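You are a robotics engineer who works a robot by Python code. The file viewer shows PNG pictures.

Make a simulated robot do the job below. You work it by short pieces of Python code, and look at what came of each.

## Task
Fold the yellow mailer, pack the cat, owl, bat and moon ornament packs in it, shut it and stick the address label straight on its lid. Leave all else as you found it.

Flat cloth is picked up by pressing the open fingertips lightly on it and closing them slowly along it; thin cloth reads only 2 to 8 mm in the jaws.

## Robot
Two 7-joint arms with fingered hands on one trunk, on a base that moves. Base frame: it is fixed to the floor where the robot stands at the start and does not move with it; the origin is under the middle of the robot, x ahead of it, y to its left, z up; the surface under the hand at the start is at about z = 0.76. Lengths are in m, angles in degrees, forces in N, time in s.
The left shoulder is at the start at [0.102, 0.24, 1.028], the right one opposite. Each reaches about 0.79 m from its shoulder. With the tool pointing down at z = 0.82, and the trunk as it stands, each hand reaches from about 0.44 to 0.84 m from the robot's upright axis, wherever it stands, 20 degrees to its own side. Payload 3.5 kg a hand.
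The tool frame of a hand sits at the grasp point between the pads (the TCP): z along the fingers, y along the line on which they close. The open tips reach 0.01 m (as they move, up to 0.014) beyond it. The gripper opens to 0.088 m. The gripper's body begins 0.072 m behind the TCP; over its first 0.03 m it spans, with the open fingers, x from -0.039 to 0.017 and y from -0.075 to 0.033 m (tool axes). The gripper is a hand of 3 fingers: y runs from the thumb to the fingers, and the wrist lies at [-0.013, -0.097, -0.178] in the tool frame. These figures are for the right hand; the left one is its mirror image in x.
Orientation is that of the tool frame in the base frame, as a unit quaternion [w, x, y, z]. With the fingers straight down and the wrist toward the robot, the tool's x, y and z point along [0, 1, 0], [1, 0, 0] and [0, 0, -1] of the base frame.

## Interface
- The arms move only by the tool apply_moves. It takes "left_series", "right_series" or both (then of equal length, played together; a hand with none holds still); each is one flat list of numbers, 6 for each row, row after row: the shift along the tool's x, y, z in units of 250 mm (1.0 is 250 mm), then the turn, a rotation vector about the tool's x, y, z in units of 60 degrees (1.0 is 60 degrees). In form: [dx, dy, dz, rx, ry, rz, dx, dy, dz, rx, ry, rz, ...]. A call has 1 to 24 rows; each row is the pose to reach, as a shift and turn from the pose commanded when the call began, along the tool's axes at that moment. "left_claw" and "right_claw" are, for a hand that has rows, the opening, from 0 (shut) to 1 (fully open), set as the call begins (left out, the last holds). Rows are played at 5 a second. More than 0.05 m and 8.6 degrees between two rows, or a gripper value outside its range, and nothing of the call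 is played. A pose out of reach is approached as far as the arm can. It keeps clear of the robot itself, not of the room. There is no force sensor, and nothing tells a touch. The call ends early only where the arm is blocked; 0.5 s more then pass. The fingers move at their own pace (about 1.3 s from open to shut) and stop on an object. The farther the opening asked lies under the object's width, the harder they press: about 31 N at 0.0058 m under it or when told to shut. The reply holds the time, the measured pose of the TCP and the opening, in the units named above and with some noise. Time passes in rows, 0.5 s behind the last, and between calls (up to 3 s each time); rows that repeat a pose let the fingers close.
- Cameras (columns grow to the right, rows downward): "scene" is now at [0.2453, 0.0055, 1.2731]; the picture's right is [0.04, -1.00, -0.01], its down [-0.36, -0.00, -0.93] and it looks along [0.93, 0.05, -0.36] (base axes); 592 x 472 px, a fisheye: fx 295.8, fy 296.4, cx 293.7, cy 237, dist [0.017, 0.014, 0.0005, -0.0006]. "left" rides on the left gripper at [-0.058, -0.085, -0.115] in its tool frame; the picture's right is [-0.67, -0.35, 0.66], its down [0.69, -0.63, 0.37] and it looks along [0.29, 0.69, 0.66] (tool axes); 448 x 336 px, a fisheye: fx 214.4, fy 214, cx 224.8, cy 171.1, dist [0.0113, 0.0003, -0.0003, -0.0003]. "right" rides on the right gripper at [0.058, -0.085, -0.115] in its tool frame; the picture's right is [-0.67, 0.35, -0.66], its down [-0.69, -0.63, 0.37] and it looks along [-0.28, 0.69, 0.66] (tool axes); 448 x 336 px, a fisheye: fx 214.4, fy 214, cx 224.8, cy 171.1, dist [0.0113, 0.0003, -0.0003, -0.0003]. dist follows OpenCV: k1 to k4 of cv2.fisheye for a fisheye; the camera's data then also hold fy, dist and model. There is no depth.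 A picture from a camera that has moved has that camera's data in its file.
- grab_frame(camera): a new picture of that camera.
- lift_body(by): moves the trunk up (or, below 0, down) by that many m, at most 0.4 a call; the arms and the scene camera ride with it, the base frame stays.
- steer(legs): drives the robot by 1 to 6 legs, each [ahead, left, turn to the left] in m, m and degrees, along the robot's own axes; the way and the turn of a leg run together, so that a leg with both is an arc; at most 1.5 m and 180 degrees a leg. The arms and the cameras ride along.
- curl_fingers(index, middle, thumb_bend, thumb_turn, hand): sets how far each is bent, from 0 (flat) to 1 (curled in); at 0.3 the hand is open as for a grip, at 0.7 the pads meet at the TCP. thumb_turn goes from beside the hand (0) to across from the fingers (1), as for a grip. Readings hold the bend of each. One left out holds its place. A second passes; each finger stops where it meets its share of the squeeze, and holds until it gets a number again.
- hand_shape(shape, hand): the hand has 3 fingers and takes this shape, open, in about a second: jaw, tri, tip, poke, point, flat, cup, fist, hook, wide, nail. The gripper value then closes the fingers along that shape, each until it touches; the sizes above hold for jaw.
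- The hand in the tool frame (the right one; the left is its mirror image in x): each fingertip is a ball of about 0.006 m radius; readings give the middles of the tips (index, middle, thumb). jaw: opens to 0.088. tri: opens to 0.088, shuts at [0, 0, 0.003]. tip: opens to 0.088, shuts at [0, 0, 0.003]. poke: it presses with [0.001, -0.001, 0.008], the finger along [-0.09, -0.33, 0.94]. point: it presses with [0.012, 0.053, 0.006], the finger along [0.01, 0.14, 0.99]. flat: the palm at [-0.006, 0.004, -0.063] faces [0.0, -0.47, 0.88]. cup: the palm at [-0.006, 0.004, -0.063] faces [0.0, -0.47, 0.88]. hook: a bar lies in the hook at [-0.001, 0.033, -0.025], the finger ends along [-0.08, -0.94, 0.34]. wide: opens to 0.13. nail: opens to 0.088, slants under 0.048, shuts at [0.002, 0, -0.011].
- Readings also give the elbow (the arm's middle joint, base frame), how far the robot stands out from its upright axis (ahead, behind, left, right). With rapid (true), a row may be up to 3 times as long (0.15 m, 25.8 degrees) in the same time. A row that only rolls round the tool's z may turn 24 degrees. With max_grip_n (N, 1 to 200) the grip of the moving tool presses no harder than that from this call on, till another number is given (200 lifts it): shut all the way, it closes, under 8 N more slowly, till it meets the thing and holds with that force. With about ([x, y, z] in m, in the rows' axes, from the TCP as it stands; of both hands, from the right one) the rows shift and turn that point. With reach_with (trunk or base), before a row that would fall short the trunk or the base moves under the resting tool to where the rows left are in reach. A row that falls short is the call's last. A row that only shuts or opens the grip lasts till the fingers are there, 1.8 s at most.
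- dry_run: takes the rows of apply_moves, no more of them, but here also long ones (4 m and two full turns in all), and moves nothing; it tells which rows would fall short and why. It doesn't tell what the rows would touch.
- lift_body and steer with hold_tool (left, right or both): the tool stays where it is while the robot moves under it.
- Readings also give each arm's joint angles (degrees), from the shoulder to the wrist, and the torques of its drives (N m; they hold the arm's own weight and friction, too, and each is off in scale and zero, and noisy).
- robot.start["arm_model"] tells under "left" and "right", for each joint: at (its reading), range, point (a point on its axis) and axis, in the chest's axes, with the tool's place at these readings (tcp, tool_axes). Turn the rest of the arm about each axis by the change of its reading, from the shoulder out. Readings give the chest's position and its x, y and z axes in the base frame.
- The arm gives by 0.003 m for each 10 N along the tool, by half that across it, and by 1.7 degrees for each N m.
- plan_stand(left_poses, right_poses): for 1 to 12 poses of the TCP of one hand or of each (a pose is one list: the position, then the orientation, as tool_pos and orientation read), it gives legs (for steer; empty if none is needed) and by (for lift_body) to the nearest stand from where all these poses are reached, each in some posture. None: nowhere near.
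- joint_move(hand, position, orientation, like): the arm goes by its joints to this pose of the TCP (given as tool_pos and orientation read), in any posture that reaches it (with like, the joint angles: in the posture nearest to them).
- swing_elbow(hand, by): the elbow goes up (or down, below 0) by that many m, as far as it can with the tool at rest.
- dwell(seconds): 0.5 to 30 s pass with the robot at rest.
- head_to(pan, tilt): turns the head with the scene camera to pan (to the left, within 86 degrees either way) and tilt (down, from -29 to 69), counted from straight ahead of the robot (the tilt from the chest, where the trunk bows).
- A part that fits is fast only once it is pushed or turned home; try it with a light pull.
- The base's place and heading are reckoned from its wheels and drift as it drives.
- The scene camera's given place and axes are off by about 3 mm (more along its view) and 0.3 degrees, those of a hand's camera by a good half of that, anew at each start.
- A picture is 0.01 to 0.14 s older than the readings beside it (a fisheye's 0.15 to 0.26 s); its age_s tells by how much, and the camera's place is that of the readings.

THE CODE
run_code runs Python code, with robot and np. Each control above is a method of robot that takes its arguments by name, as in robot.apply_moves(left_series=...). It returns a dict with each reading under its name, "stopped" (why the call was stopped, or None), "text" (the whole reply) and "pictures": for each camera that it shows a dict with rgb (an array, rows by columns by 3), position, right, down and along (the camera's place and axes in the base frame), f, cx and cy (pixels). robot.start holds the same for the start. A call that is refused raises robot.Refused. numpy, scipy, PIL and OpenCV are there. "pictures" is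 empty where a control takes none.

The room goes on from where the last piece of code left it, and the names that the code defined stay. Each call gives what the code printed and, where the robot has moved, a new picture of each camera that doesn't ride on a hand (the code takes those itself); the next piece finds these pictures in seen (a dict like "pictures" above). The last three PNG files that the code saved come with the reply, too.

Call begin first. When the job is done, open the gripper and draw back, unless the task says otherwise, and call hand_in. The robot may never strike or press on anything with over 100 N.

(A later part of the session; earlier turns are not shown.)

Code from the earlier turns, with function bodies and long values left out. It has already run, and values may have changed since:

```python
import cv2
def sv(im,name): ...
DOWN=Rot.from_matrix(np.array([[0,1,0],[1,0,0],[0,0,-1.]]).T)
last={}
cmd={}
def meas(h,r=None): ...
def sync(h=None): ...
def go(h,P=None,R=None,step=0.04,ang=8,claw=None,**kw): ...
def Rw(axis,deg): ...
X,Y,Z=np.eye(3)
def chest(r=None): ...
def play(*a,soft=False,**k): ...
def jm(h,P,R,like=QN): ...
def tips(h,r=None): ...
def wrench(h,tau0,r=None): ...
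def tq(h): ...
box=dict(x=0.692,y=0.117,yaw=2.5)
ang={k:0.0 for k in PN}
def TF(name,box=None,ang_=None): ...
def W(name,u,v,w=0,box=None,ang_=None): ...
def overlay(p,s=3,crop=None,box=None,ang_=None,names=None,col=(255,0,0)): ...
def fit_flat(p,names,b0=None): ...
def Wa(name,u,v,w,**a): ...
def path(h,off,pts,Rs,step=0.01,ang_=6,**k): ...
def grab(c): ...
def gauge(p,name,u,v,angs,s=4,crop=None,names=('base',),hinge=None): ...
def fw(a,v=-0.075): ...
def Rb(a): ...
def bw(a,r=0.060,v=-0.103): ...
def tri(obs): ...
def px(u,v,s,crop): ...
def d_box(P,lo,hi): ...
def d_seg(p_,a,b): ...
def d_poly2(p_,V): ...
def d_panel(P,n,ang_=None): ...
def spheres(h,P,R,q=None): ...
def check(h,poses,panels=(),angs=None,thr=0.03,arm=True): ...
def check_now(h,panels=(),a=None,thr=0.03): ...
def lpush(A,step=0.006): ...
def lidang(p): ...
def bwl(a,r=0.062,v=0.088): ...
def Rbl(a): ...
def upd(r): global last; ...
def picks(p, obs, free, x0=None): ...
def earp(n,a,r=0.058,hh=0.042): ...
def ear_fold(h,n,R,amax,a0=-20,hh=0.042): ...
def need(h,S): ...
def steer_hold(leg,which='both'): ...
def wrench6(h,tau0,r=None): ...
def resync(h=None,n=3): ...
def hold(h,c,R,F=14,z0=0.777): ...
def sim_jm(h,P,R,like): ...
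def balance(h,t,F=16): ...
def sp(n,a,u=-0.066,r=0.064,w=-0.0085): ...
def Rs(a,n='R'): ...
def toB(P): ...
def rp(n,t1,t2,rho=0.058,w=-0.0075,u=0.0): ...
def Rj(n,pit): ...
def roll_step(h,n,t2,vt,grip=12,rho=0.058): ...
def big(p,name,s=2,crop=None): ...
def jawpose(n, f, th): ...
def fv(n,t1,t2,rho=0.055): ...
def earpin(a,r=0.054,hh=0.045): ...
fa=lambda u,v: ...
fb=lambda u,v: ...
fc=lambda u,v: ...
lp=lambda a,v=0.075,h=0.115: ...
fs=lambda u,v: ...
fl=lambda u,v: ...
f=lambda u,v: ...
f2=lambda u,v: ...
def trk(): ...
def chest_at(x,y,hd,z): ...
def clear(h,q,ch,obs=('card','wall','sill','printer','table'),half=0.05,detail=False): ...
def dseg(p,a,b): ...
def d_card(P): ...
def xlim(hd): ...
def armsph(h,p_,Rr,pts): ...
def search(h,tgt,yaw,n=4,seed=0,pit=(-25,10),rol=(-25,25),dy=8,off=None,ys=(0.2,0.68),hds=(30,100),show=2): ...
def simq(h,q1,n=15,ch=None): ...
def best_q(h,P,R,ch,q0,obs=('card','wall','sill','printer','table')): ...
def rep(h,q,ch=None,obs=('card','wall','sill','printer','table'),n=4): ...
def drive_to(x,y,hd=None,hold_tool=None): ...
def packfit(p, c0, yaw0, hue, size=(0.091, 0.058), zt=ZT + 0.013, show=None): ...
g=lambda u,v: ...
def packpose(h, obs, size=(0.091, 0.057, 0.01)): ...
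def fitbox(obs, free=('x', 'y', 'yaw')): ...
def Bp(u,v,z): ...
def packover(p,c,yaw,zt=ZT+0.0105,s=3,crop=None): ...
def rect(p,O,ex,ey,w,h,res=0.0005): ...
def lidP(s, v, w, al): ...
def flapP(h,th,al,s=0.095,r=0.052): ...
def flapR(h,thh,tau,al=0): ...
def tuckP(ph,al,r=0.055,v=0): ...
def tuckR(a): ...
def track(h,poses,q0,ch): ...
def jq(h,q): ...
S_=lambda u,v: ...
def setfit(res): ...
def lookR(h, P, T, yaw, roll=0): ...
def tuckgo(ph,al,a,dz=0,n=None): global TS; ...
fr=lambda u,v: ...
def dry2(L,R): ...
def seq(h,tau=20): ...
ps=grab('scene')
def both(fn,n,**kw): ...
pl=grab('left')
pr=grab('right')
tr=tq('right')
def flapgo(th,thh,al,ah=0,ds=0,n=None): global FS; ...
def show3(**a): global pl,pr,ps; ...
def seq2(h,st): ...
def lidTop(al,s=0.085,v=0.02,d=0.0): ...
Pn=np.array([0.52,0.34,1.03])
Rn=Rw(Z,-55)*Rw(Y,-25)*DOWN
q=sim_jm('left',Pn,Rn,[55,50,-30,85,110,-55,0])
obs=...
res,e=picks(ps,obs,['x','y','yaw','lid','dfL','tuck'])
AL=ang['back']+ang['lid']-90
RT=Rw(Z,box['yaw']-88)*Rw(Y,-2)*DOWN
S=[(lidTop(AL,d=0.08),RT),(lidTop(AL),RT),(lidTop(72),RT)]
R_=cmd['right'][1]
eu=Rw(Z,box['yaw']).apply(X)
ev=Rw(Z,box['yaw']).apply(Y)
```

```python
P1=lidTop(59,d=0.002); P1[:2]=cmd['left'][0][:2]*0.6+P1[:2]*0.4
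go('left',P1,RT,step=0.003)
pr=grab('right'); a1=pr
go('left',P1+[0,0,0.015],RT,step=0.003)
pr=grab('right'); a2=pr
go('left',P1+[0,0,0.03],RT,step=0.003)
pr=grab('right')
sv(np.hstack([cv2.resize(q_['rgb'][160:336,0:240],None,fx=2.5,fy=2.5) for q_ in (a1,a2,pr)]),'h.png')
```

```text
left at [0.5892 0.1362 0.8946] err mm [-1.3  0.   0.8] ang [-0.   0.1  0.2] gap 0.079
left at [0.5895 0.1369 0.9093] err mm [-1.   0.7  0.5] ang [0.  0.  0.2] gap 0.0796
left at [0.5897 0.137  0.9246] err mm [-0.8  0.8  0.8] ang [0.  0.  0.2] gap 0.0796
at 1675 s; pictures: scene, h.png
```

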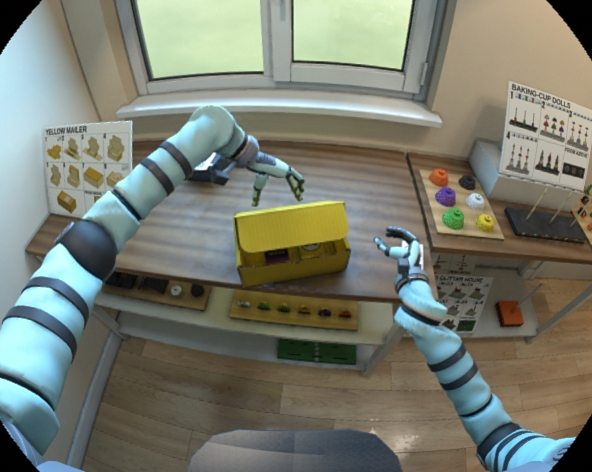

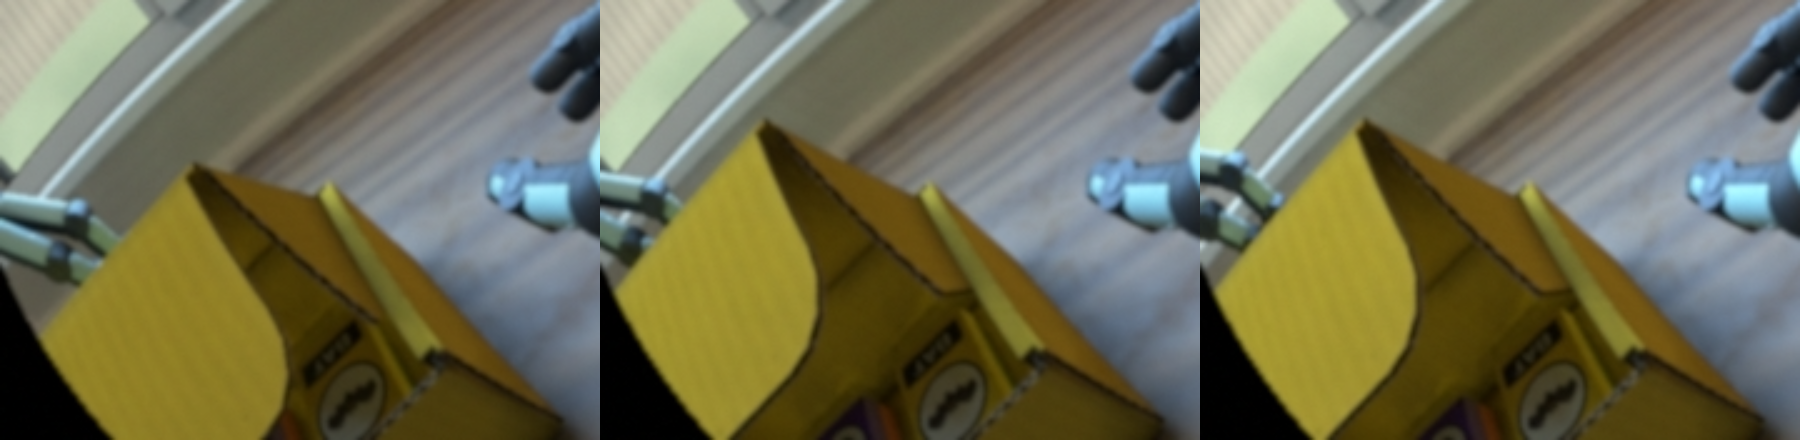

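```python
go('left',cmd['left'][0]+[0,0,0.02],step=0.02,verbose=False)
AL=49.5; ang['lid']=AL+90-ang['back']; ang['tuck']=67
def tuckTip(ph,al,r=0.048,v=0.0,d=0.0):
    # centre of a fingertip ball lying on the tuck's outer face
    t=np.radians(ph); o=0.0015+0.006+d
    return lidP(0.15+r*np.cos(t)+o*np.sin(t),v,r*np.sin(t)-o*np.cos(t),al)
def RRt(roll=-25): return Rw(Z,box['yaw']+90)*Rw(X,roll)*DOWN
def RLs(): return Rw(Z,box['yaw']-90)*DOWN
def tcpR(tip,R): return tip-R.apply([0,0,0.003])
SR=[(tcpR(tuckTip(*a),RRt()),RRt()) for a in ((67,49,0.048,0,0.03),(67,49),(85,50),(106,52),(106,66))]
SL=[(Bp(0.10,0.0,z),RLs()) for z in (0.92,0.86,0.815)]
for bx,by,hd,cz in ((-0.015,0,9.4,1.133),(0.02,-0.02,14,1.08),(0.04,-0.03,16,1.08)):
    ch=chest_at(bx,by,hd,cz); print(bx,by,hd,cz)
    track('left',SL,last['left_joint angles'],ch); track('right',SR,[60,70,-50,100,100,-60,30],ch)
check('right',SR[1:],panels=('lid','tuck','front'),angs=[dict(tuck=a,lid=b+90-ang['back']) for a,b in ((67,49),(85,50),(106,52),(106,66))],arm=False)
check('left',SL,panels=('lid','tuck','back'),arm=False)
```

```text
-0.015 0 9.4 1.133
   [ 88  17 -45  26 116 -85 -39] 0.045 elb [0.32 0.23 1.12] wr [0.61 0.23 1.09]
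   [ 83  16 -50  26 118 -78 -45] 0.054 elb [0.32 0.23 1.09] wr [0.6  0.23 1.03]
   [ 80  16 -57  26 123 -71 -50] 0.066 elb [0.31 0.23 1.06] wr [0.59 0.23 0.98]
   [ 74  43 -54 102  97 -67 -20] 0.000 elb [ 0.38 -0.3   1.07] wr [ 0.46 -0.03  1.12]
   [ 72  41 -54  98  95 -66 -24] 0.000 elb [ 0.38 -0.29  1.05] wr [ 0.48 -0.03  1.09]
   [ 70  39 -54  96  93 -65 -26] 0.000 elb [ 0.38 -0.29  1.04] wr [ 0.48 -0.02  1.08]
   [ 68  37 -54  92  93 -64 -30] 0.000 elb [ 0.37 -0.28  1.03] wr [ 0.49 -0.02  1.06]
   [ 64  36 -54  92  89 -62 -32] 0.000 elb [ 0.36 -0.28  1.01] wr [ 0.48 -0.02  1.02]
0.02 -0.02 14 1.08
   [ 97  13 -23  22 103 -99 -34] 0.009 elb [0.36 0.22 1.11] wr [0.65 0.24 1.1 ]
   [ 91   9  -9  22  87 -97 -39] 0.011 elb [0.36 0.23 1.08] wr [0.65 0.24 1.04]
   [ 86   6   1  22  74 -94 -44] 0.015 elb [0.36 0.23 1.06] wr [0.64 0.24 1.  ]
   [ 82  52 -53 118  97 -72   0] 0.000 elb [ 0.46 -0.31  1.05] wr [ 0.46 -0.03  1.12]
   [ 79  50 -54 115  93 -70  -4] 0.000 elb [ 0.46 -0.31  1.04] wr [ 0.48 -0.03  1.09]
   [ 78  49 -55 113  91 -68  -5] 0.000 elb [ 0.46 -0.31  1.03] wr [ 0.48 -0.02  1.08]
   [ 76  48 -55 110  90 -67  -9] 0.000 elb [ 0.46 -0.3   1.01] wr [ 0.49 -0.02  1.06]
   [ 71  47 -57 111  84 -64  -9] 0.000 elb [ 0.45 -0.31  0.99] wr [ 0.48 -0.02  1.02]
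0.04 -0.03 16 1.08
   [ 99  13 -32  21 112 -99 -35] 0.000 elb [0.37 0.25 1.08] wr [0.66 0.24 1.1 ]
   [ 97   8 -26  11 104 -92 -46] 0.000 elb [0.37 0.23 1.06] wr [0.66 0.24 1.04]
   [ 95   6 -19   5  96 -87 -54] 0.006 elb [0.37 0.24 1.03] wr [0.65 0.24 0.99]
   [ 83  53 -53 122  94 -73   7] 0.000 elb [ 0.49 -0.31  1.06] wr [ 0.46 -0.03  1.12]
   [ 80  52 -55 120  90 -70   3] 0.000 elb [ 0.49 -0.31  1.04] wr [ 0.48 -0.03  1.09]
   [ 78  51 -56 118  88 -69   1] 0.000 elb [ 0.49 -0.31  1.03] wr [ 0.48 -0.02  1.08]
   [ 76  50 -56 115  86 -67  -2] 0.000 elb [ 0.48 -0.3   1.02] wr [ 0.49 -0.02  1.06]
   [ 71  49 -58 116  80 -65  -2] 0.000 elb [ 0.48 -0.31  0.99] wr [ 0.48 -0.02  1.02]
0 [ 13.  24. -20. 113. -15. -51. 146.]  []
1 [ 13.  24. -20. 113. -15. -51. 146.]  []
2 [ 13.  24. -20. 113. -15. -51. 146.]  []
3 [ 13.  24. -20. 113. -15. -51. 146.]  [(30, 'palm3', 'tuck'), (30, 'palm3', 'lid')]
0 [ 79.  30. -44.  60. 115. -86. -16.]  []
1 [ 79.  30. -44.  60. 115. -86. -16.]  []
2 [ 79.  30. -44.  60. 115. -86. -16.]  [(27, 'cam', 'lid')]
at 1676 s; pictures: scene
```

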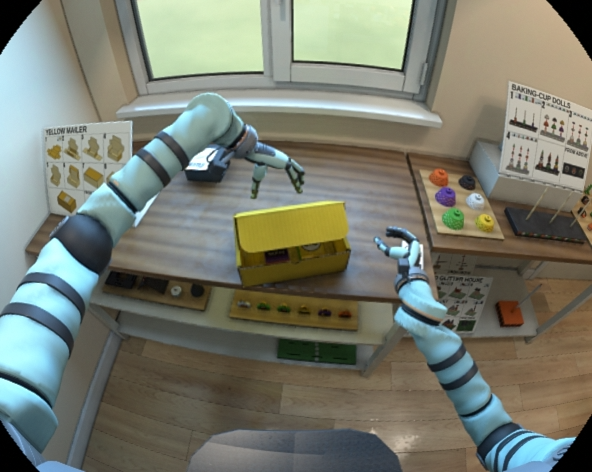

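```python
print(chest()[0] if isinstance(chest(),tuple) else chest())
for bx,by,hd,cz in ((0.02,0.02,0,1.06),(0.03,0.0,-5,1.06),(0.0,0.02,-10,1.06)):
    ch=chest_at(bx,by,hd,cz); print(bx,by,hd,cz)
    track('left',SL,last['left_joint angles'],ch); track('right',SR,[60,70,-50,100,100,-60,30],ch)
```

```text
[0.0067 0.0053 1.1307]
0.02 0.02 0 1.06
   [ 84  40 -36  62 118 -97 -10] 0.000 elb [0.41 0.35 1.02] wr [0.66 0.24 1.1 ]
   [ 77  37 -33  62 111 -93 -15] 0.000 elb [0.4  0.35 0.98] wr [0.66 0.24 1.04]
   [ 73  34 -31  60 106 -90 -19] 0.000 elb [0.39 0.34 0.95] wr [0.66 0.24 0.99]
   [ 90  40 -53 109 104 -75  -9] 0.000 elb [ 0.42 -0.3   1.04] wr [ 0.46 -0.03  1.12]
   [ 87  38 -54 106 101 -73 -13] 0.000 elb [ 0.41 -0.3   1.02] wr [ 0.48 -0.03  1.09]
   [ 85  37 -55 105  99 -72 -15] 0.000 elb [ 0.41 -0.29  1.01] wr [ 0.48 -0.02  1.08]
   [ 83  35 -55 102  98 -71 -18] 0.000 elb [ 0.41 -0.29  0.99] wr [ 0.49 -0.02  1.06]
   [ 79  35 -56 103  93 -69 -19] 0.000 elb [ 0.4  -0.29  0.97] wr [ 0.48 -0.02  1.02]
0.03 0.0 -5 1.06
   [ 76  53 -34  74 121 -95  -7] 0.000 elb [0.42 0.37 1.01] wr [0.66 0.24 1.1 ]
   [ 69  49 -32  74 115 -91 -12] 0.000 elb [0.41 0.37 0.97] wr [0.66 0.24 1.04]
   [ 65  46 -29  72 110 -89 -16] 0.000 elb [0.4  0.36 0.94] wr [0.66 0.24 0.99]
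   [ 94  30 -55 103 103 -75 -10] 0.000 elb [ 0.41 -0.3   1.04] wr [ 0.46 -0.03  1.12]
   [ 91  28 -56 100 100 -73 -14] 0.000 elb [ 0.41 -0.29  1.02] wr [ 0.48 -0.03  1.09]
   [ 89  27 -57  99  98 -73 -16] 0.000 elb [ 0.41 -0.29  1.01] wr [ 0.48 -0.02  1.08]
   [ 87  25 -57  96  97 -72 -19] 0.000 elb [ 0.41 -0.29  0.99] wr [ 0.49 -0.02  1.06]
   [ 83  25 -59  97  92 -69 -20] 0.000 elb [ 0.4  -0.29  0.97] wr [ 0.48 -0.02  1.02]
0.0 0.02 -10 1.06
   [ 76  55 -33  70 121 -95  -8] 0.000 elb [0.41 0.36 1.01] wr [0.66 0.24 1.1 ]
   [ 68  51 -29  70 114 -92 -13] 0.000 elb [0.4  0.36 0.97] wr [0.66 0.24 1.04]
   [ 64  47 -27  68 109 -89 -17] 0.000 elb [0.4  0.35 0.95] wr [0.66 0.24 0.99]
   [ 95  24 -54  92 108 -77 -22] 0.000 elb [ 0.36 -0.28  1.03] wr [ 0.46 -0.03  1.12]
   [ 91  22 -54  89 105 -76 -25] 0.000 elb [ 0.36 -0.28  1.01] wr [ 0.48 -0.03  1.09]
   [ 89  20 -54  87 103 -76 -27] 0.000 elb [ 0.36 -0.27  1.  ] wr [ 0.48 -0.02  1.08]
   [ 88  18 -53  84 102 -75 -31] 0.000 elb [ 0.36 -0.26  0.99] wr [ 0.49 -0.02  1.06]
   [ 83  18 -55  85  97 -73 -32] 0.000 elb [ 0.35 -0.27  0.96] wr [ 0.48 -0.02  1.02]
at 1676 s; pictures: none, as the robot has not moved
```

```python
go('left',[0.55,0.22,1.06],Rw(Z,-65)*Rw(Y,-8)*DOWN,step=0.03)
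go('right',[0.56,-0.14,1.02],step=0.03); print(last['right_joint angles'])
Pn=np.array([0.48,-0.06,1.07]); Rn=Rw(Z,85)*Rw(X,-20)*DOWN
q=sim_jm('right',Pn,Rn,[70,50,-50,100,100,-65,0]); simq('right',q)
```

```text
left at [0.5501 0.2239 1.0619] err mm [0.1 3.9 1.9] ang [ 0.  -0.1 -0.2] gap 0.0796
right at [ 0.5606 -0.1396  1.0181] err mm [ 0.6  0.4 -1.9] ang [-0.2  0.1  0.1] gap 0.0263
[20.6, 33.4, -6.9, 133.2, 19.7, -78.1, 139.9]
target [ 79.  72. -45. 120. 112. -77.   8.] 0.0001
worst (np.float64(0.09413519734265746), 'tipF', 'lid', np.float64(0.43))
worst (np.float64(0.09413519734265746), 'tipF', 'lid', np.float64(0.43)) dev 0.069
at 1679 s; pictures: scene
```

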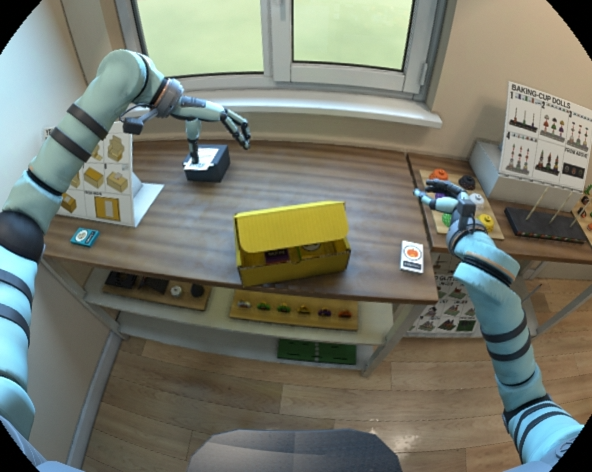

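```python
jm('right',Pn,Rn,q)
drive_to(0.02,0.02,0)
r=upd(robot.lift_body(by=-0.065)); print(r['stopped'],r['chest position']); sync('right'); sync('left'); print(meas('left')[0],meas('right')[0])
go('right',[0.50,-0.06,0.98],Rw(Z,95)*Rw(X,-20)*DOWN,step=0.03,claw=1.0)
go('left',[0.60,0.24,1.0],Rw(Z,-70)*Rw(Y,-8)*DOWN,step=0.03,claw=1.0)
c=(160,130,380,370)
show3()
```

```text
right at [ 0.4796 -0.0602  1.0701] err mm [-0.4 -0.2  0.1] ang [ 0.3  0.  -0.1] gap 0.0263
[78.9, 72.8, -44.0, 121.0, 112.3, -77.1, 8.5] [0.3305, -0.4158, 1.1626]
base [0.0229, 0.0199, 0.1] None {}
None [0.0706, 0.0179, 1.0602]
[0.6143 0.1474 0.9973] [ 0.4996 -0.1203  1.0082]
right at [ 0.4998 -0.0614  0.9799] err mm [-0.2 -1.4 -0.1] ang [0.  0.1 0.1] gap 0.0856
left at [0.6007 0.2385 0.996 ] err mm [ 0.7 -1.5 -4. ] ang [-0.1  0.3 -0.2] gap 0.0872
at 1688 s; pictures: scene, h.png, o.png
```

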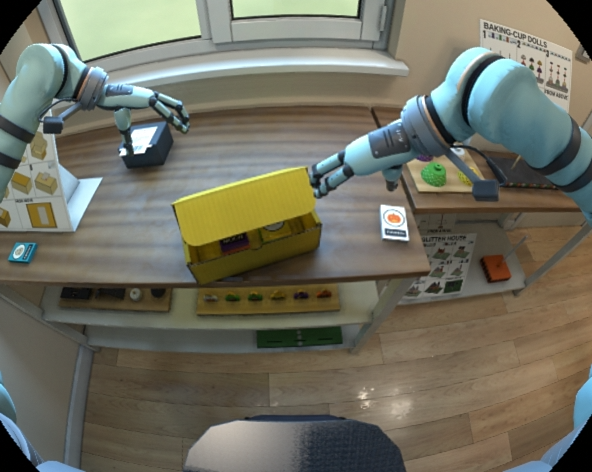

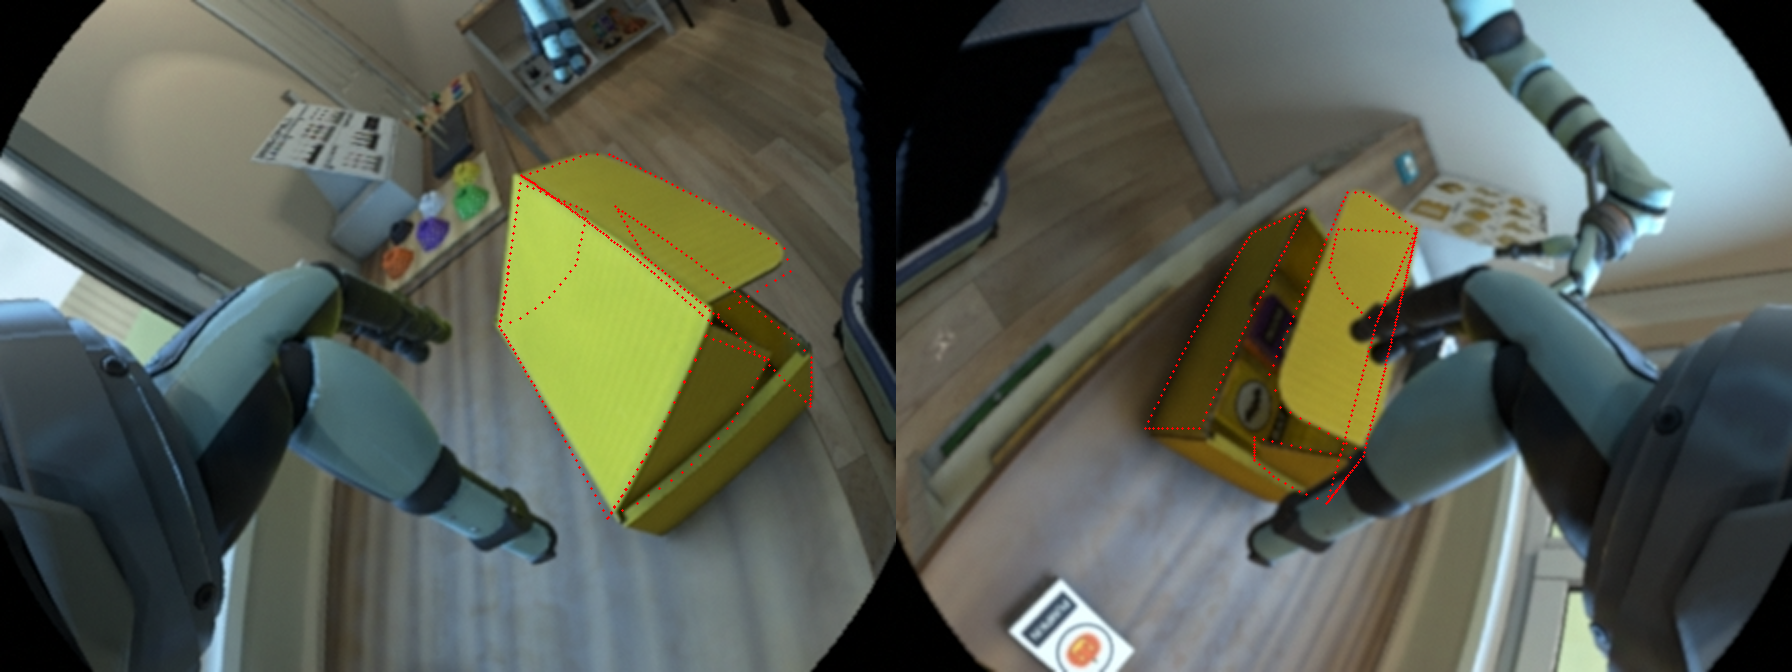

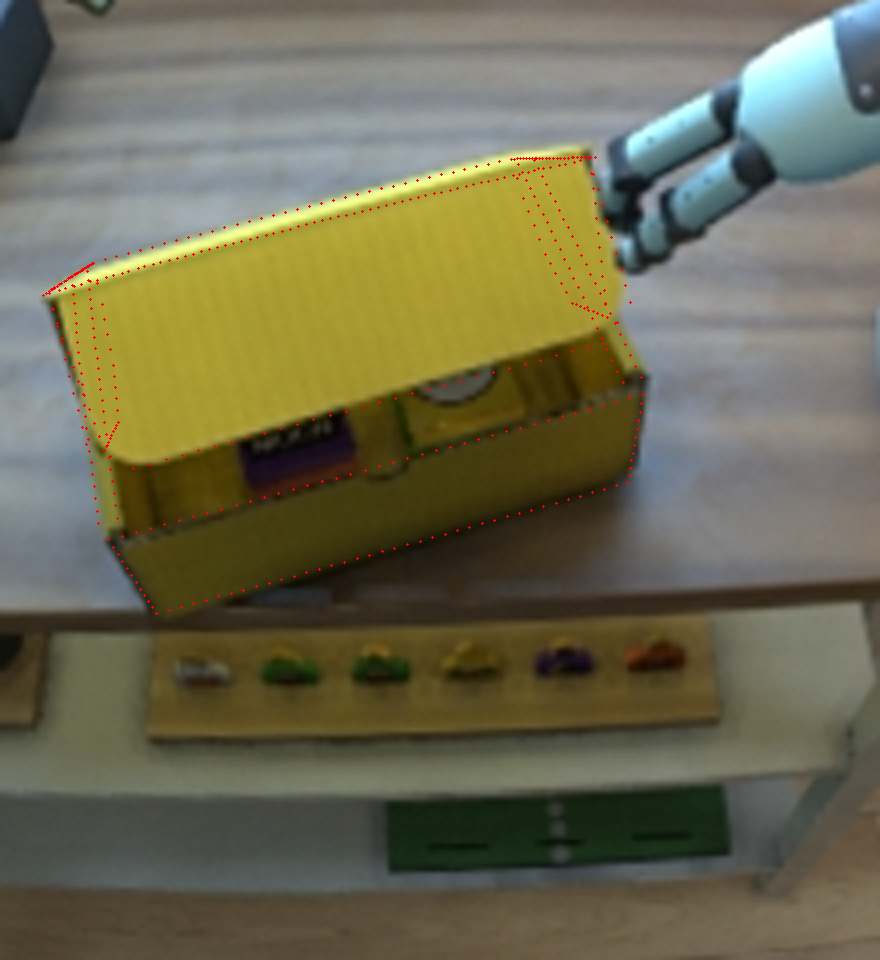

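```python
obs=[('front',-0.1547,0.119,S_(110,541),ps),('base',-0.078,0.120,S_(158,618),ps),('front',-0.1547,-0.119,S_(646,378),ps),('base',-0.078,-0.120,S_(632,480),ps),('lid',0.3047,0.1095,S_(47,293),ps),('lid',0.3047,-0.1095,S_(588,148),ps),('tuck',0.3777,0.09,S_(140,465),ps),('tuck',0.3777,-0.09,S_(590,328),ps),
('lid',0.1547,0.1095,f2(617,513),pl),('lid',0.1547,-0.1095,f2(498,325),pl),('lid',0.3047,0.1095,f2(712,314),pl),('lid',0.3047,-0.1095,f2(513,177),pl),('front',-0.1547,0.119,f2(808,350),pl),('base',0.078,0.121,f2(662,535),pl),('tuck',0.3777,0.09,f2(781,245),pl),
('lid',0.3047,0.1095,fr(1416,228),pr),('front',-0.1547,-0.119,fr(1210,435),pr),('base',-0.078,-0.121,fr(1147,435),pr),('front',-0.1547,0.119,fr(1306,209),pr),('tuck',0.3777,-0.09,fr(1281,378),pr)]
res,e=picks(ps,obs,['x','y','yaw','lid','tuck']); print(res,e); setfit(res); AL=ang['back']+ang['lid']-90; print(AL)
eu=Rw(Z,box['yaw']).apply(X); ev=Rw(Z,box['yaw']).apply(Y)
RS=RLs()
need('left',[(Bp(0.105,0.0,z),RS) for z in (0.97,0.9,0.815)])
go('left',Bp(0.105,0.0,0.96),RS,step=0.03,verbose=False)
go('left',Bp(0.102,0.0,0.82),RS,step=0.02); print(last['left_joint angles'])
print([toB(t).round(4) for t in tips('left')])
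P0=tcpR(tuckTip(ang['tuck'],AL,d=0.02),RRt())
go('right',P0+[-0.02,-0.02,0.04],RRt(),step=0.03,verbose=False); go('right',P0,RRt(),step=0.02); print(last['right_joint angles'])
show3()
```

```text
{'x': 0.5819, 'y': 0.1126, 'yaw': 20.283, 'lid': 50.8212, 'tuck': 68.3153} 4.4
48.308400000000006
left at [0.6766 0.1489 0.8176] err mm [-1.   0.9 -2.4] ang [-0.2 -0.2 -0. ] gap 0.0872
[74.7, 40.1, -41.1, 64.8, 110.8, -82.5, -17.7]
[array([ 0.0961, -0.046 ,  0.0537]), array([ 0.1111, -0.0499,  0.0538]), array([0.1017, 0.0514, 0.0553])]
right at [0.5001 0.0816 0.9403] err mm [ 0.7 -0.5 -3.9] ang [-0.4 -0.2  0.3] gap 0.0856
[88.7, 40.1, -53.3, 109.1, 104.3, -74.6, -12.6]
at 1694 s; pictures: scene, h.png, o.png
```

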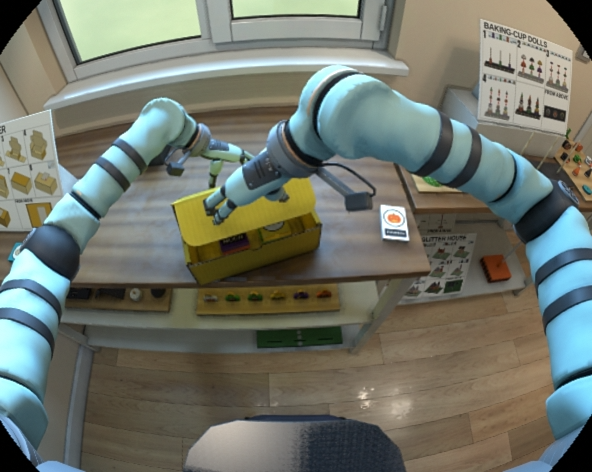

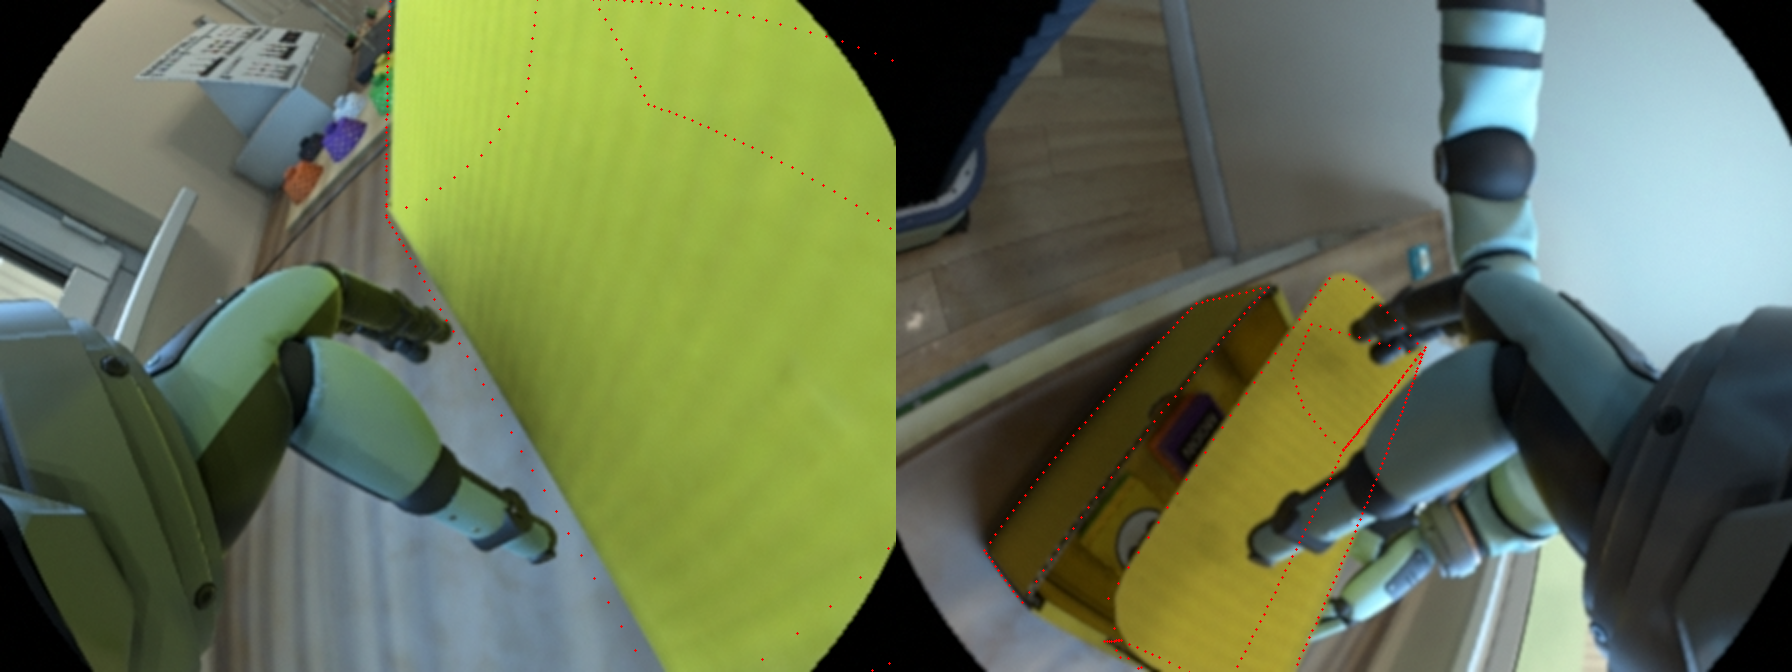

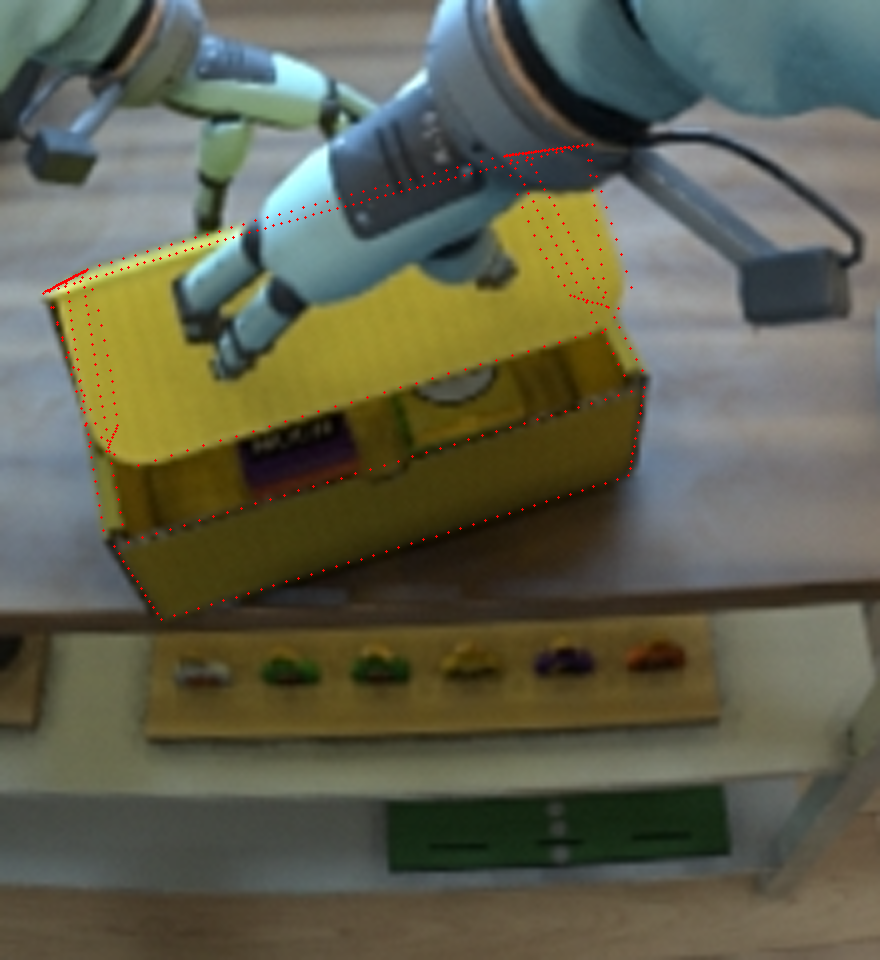

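```python
go('left',Bp(0.094,0.0,0.82),Rw(Z,3)*RS,step=0.004)
def RR2(roll,dy): return Rw(Z,box['yaw']+90+dy)*Rw(X,roll)*DOWN
US=np.array([ang['tuck'],AL,0.048,0.02,-25,0.])  # tuck angle, lid lean, r, standoff, roll, extra yaw
def tk(*T,n=None):
    global US
    T=np.array(T,float); n=n or max(2,int(max(abs(T[0]-US[0])/3,abs(T[1]-US[1])/1.2,abs(T[3]-US[3])/0.004)))
    S=[]
    for k in range(1,n+1):
        x=US+(T-US)*k/n; R=RR2(x[4],x[5]); S.append((tcpR(tuckTip(x[0],x[1],x[2],0,x[3]),R),R))
    play(R=S); US=T; print('F',wrench('right',tr).round(1),[toB(t).round(4) for t in tips('right')])
tr=tq('right')
tk(ang['tuck'],AL,0.048,0.0,-25,0); tk(88,49,0.048,0.0,-35,1); tk(106,52,0.048,0.0,-42,2)
show3(tuck=102,lid=52+90-ang['back'])
```

```text
left at [0.6692 0.1454 0.8184] err mm [-0.9  0.2 -1.6] ang [-0.2 -0.  -0.1] gap 0.0872
right at [0.5079 0.0841 0.9244] err mm [ 0.1 -1.1 -1.9] ang [-0.2 -0.2  0.3] gap 0.0856
F [0.7 2.2 0.8] [array([-0.0834,  0.048 ,  0.1582]), array([-0.0711,  0.0487,  0.1637]), array([-0.0779, -0.0514,  0.1619])]
right at [0.5134 0.0861 0.9069] err mm [-0.5 -1.3 -2.6] ang [ 0.1 -0.   0.3] gap 0.0856
F [-0.7 -1.   3.1] [array([-0.0775,  0.0479,  0.1404]), array([-0.0663,  0.0488,  0.1479]), array([-0.071 , -0.0514,  0.1444])]
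right at [0.5201 0.0888 0.8887] err mm [-1.3 -1.4 -2.8] ang [ 0.  -0.2  0.6] gap 0.0856
F [-0.8 -0.4  3.2] [array([-0.0707,  0.048 ,  0.1218]), array([-0.0593,  0.0508,  0.1316]), array([-0.0624, -0.0511,  0.1265])]
at 1700 s; pictures: scene, h.png, o.png
```

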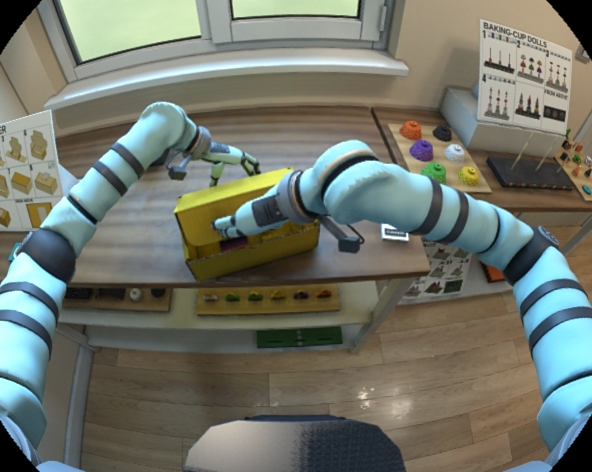

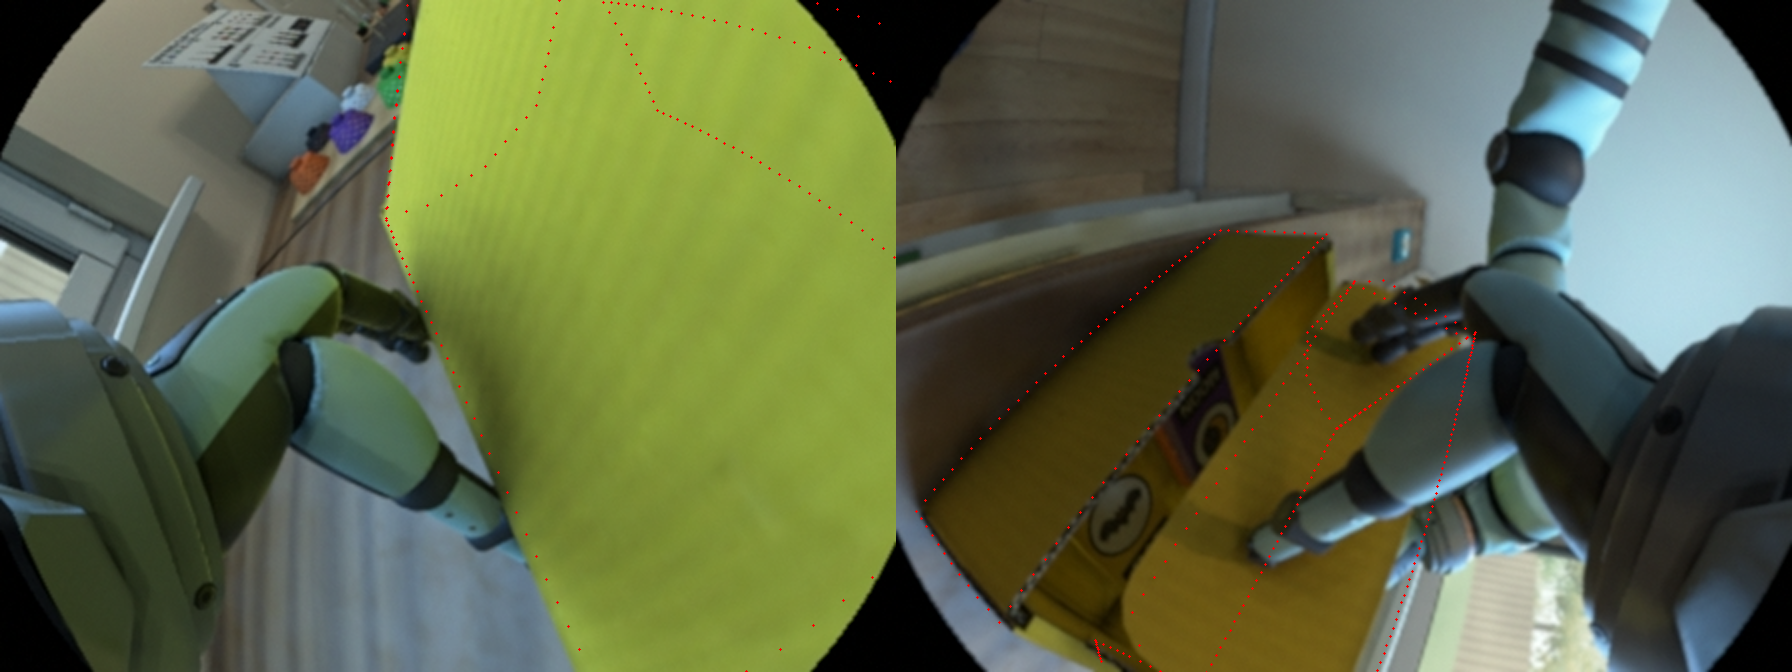

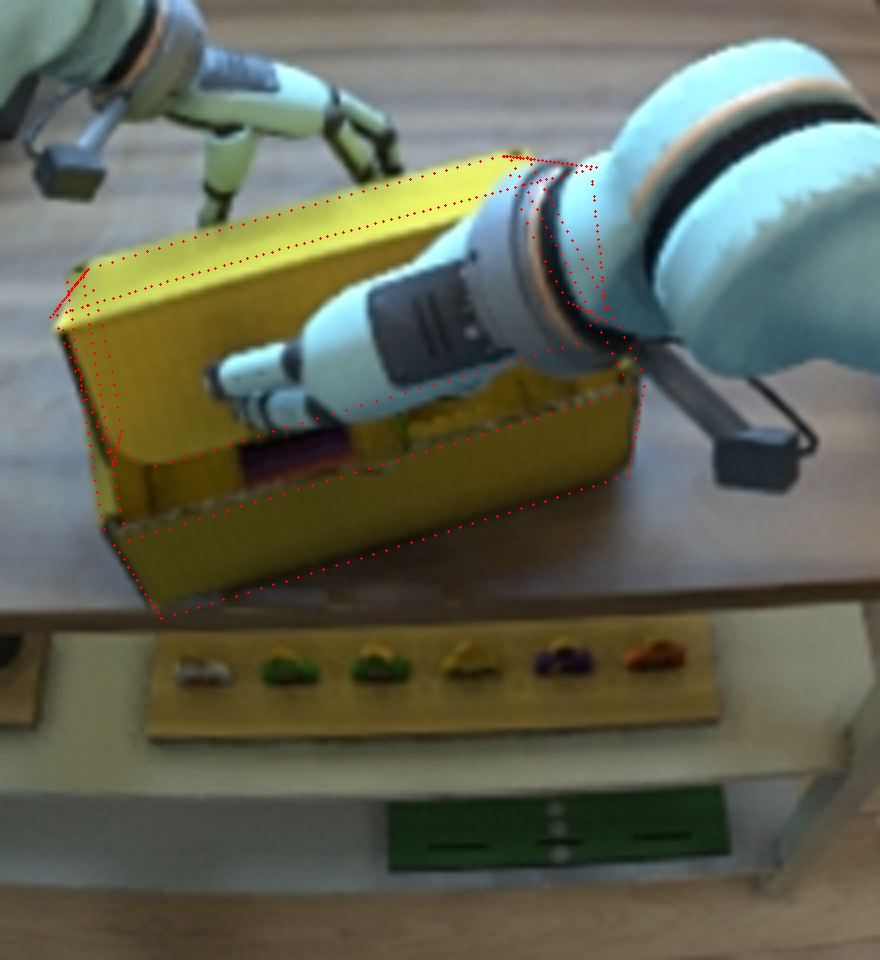

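```python
obs=[('front',-0.1547,0.119,S_(105,527),ps),('base',-0.078,0.120,S_(158,606),ps),('front',-0.1547,-0.119,S_(640,372),ps),('base',-0.078,-0.120,S_(630,470),ps),('lid',0.3047,0.1095,S_(57,326),ps),('lid',0.1547,0.1095,S_(85,268),ps),('lid',0.1547,-0.1095,S_(512,152),ps),('tuck',0.3777,0.09,S_(150,464),ps),
('lid',0.1547,-0.1095,f2(383,216),pl),
('lid',0.3047,0.1095,fr(1462,335),pr),('front',-0.1547,-0.119,fr(1016,620),pr),('base',-0.078,-0.121,fr(922,517),pr),('front',-0.1547,0.119,fr(1330,236),pr),('tuck',0.3777,-0.09,fr(1123,600),pr),('tuck',0.3777,0.09,fr(1340,285),pr)]
ang.update(tuck=95,lid=56+90-ang['back'])
res,e=picks(ps,obs,['x','y','yaw','lid','tuck','front']); print(res,e); bprev=dict(box); setfit(res); AL=ang['back']+ang['lid']-90; print(AL)
tip=toB(W('tuck',0.3777,0)); hg=toB(W('lid',0.1547,0)); fw=toB(W('front',-0.1547,0)); print('tuck tip',tip,'hinge',hg,'front top',fw,'radius',np.linalg.norm(tip-hg),'room',np.linalg.norm(fw-hg)-0.003)
Rm,t=TF('tuck'); print([ (Rm.T@(q_-t)).round(4) for q_ in tips('right')])
sv(overlay(pr,2,names=['lid','tuck','front']),'h.png')
```

```text
{'x': 0.5857, 'y': 0.1151, 'yaw': 19.4314, 'lid': 57.162, 'tuck': 103.4257, 'front': 87.6967} 3.9
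54.64920000000001
tuck tip [-6.90037165e-02 -1.31034669e-17  9.64925191e-02] hinge [ 8.05977996e-02 -4.42818546e-17  7.74254800e-02] front top [-8.03146740e-02  1.72392648e-17  7.74373864e-02] radius 0.15081168925757918 room 0.15791247406391995
[array([ 0.3568,  0.0459, -0.0157]), array([ 0.3434,  0.0488, -0.0089]), array([ 0.3488, -0.0531, -0.0085])]
at 1700 s; pictures: h.png
```

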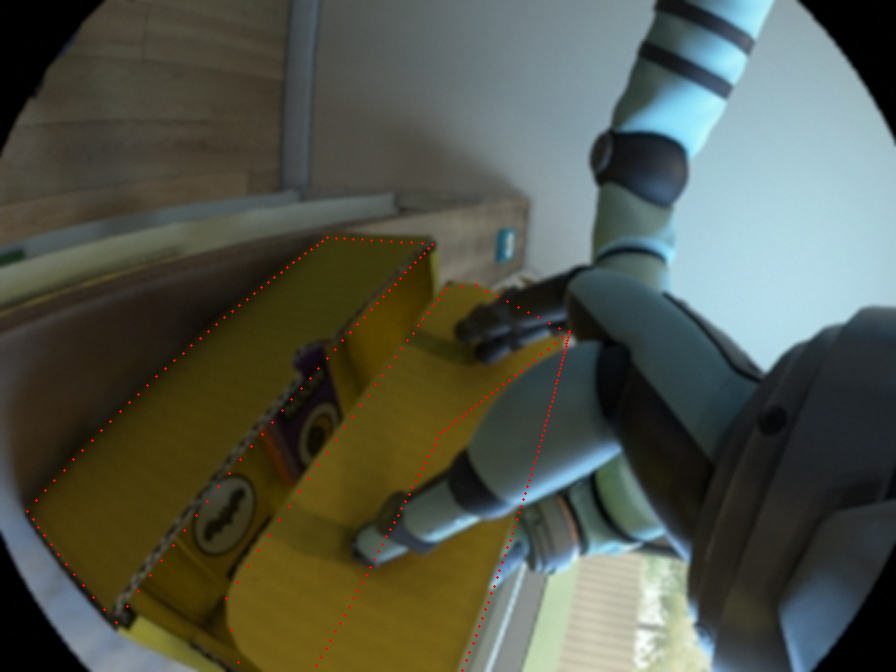

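```python
eu=Rw(Z,box['yaw']).apply(X); ev=Rw(Z,box['yaw']).apply(Y); Hc=W('lid',0.1547,0)
def arc(h,deg,dr=0.0,n=None,rot=0):
    P,R=cmd[h]; n=n or max(2,int(abs(deg)/1.2)); S=[]
    for k in range(1,n+1):
        d=Rw(ev,-deg*k/n).apply(P-Hc); rad=d-ev*(d@ev); S.append((Hc+d+rad/np.linalg.norm(rad)*dr*k/n,Rw(ev,-rot*k/n)*R))
    play(**{('L' if h=='left' else 'R'):S})
arc('right',8,dr=-0.0015); print([toB(t).round(4) for t in tips('right')],wrench('right',tr).round(1))
pr=grab('right'); a1=pr
arc('right',4); print([toB(t).round(4) for t in tips('right')],wrench('right',tr).round(1))
pr=grab('right'); sv(np.hstack([cv2.resize(q_['rgb'][90:336,0:290],None,fx=3,fy=3,interpolation=cv2.INTER_CUBIC) for q_ in (a1,pr)]),'h.png')
```

```text
right at [0.5161 0.0873 0.8673] err mm [-1.1 -1.4 -2.6] ang [-0.1 -0.2  0.4] gap 0.0856
[array([-0.0799,  0.0458,  0.1002]), array([-0.0675,  0.0466,  0.1099]), array([-0.0705, -0.0532,  0.1052])] [1.  0.2 1.5]
right at [0.5156 0.0877 0.8563] err mm [ 0.1 -0.4 -2.8] ang [-0.1 -0.2  0.4] gap 0.0858
[array([-0.0802,  0.0464,  0.0892]), array([-0.0693,  0.0481,  0.0994]), array([-0.0709, -0.0527,  0.0942])] [2.5 0.8 0.7]
at 1703 s; pictures: scene, h.png
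```

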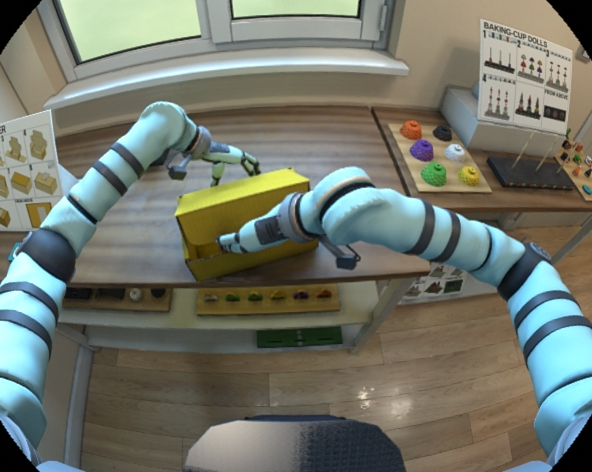

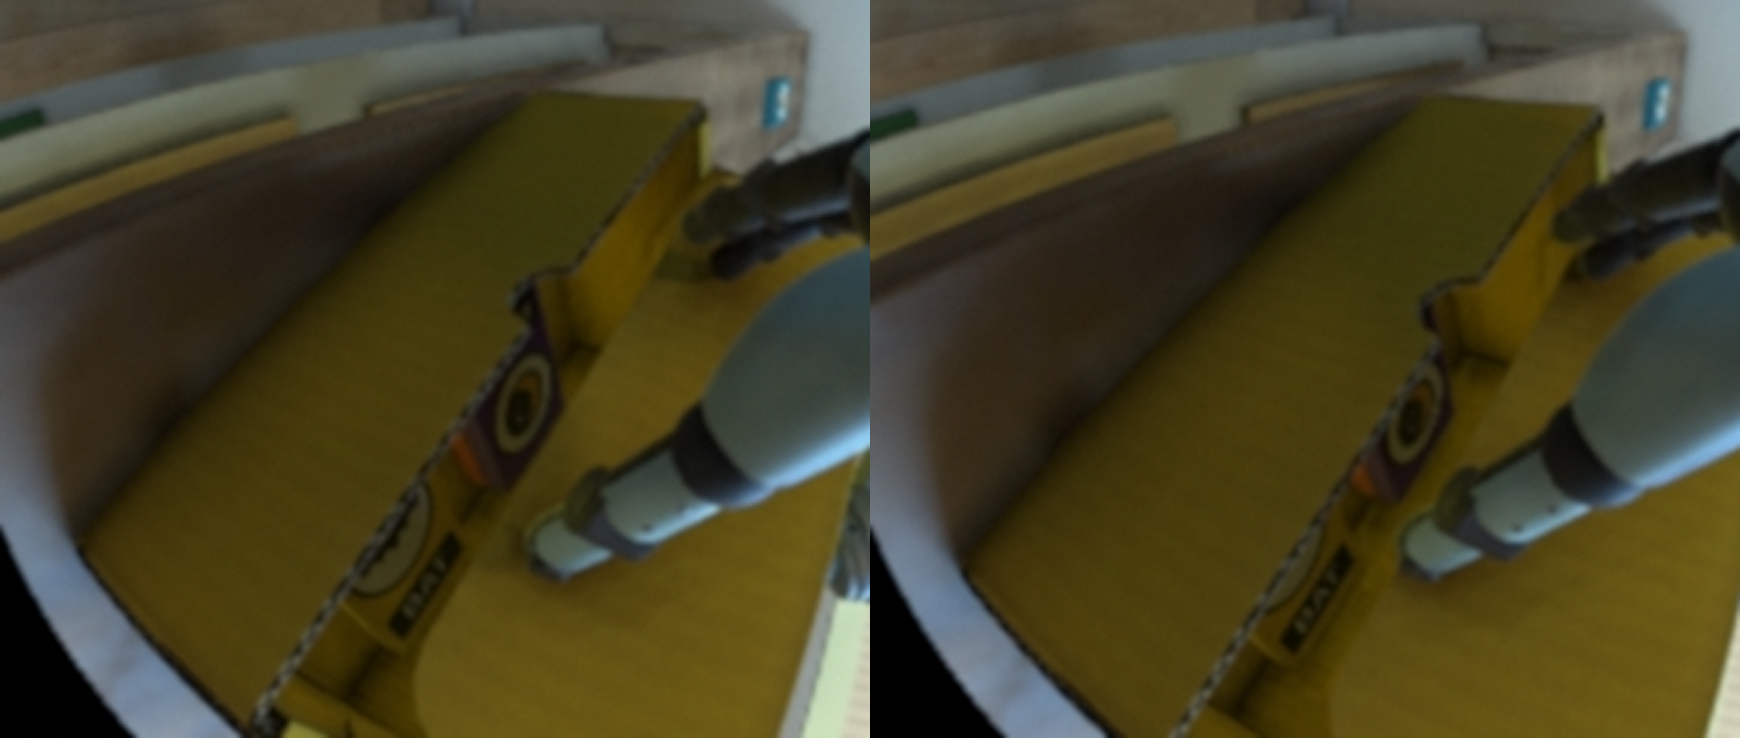

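```python
ps=seen['scene']; 
for a,t_ in ((57,106),(60,106)):
    A=dict(ang,lid=a+90-ang['back'],tuck=t_); print(a,toB(W('tuck',0.3777,0,0,None,A)))
A=dict(ang,lid=58+90-ang['back'],tuck=106)
sv(overlay(ps,5,(160,150,340,290),ang_=A,names=['lid','tuck','front']),'o.png'); sv(overlay(pr,3,(0,90,320,336),ang_=A,names=['lid','tuck','front']),'h.png')
```

```text
57 [-6.65459200e-02  1.67150959e-17  8.93110881e-02]
60 [-6.69663093e-02 -1.67758149e-17  8.15938920e-02]
at 1703 s; pictures: o.png, h.png
```

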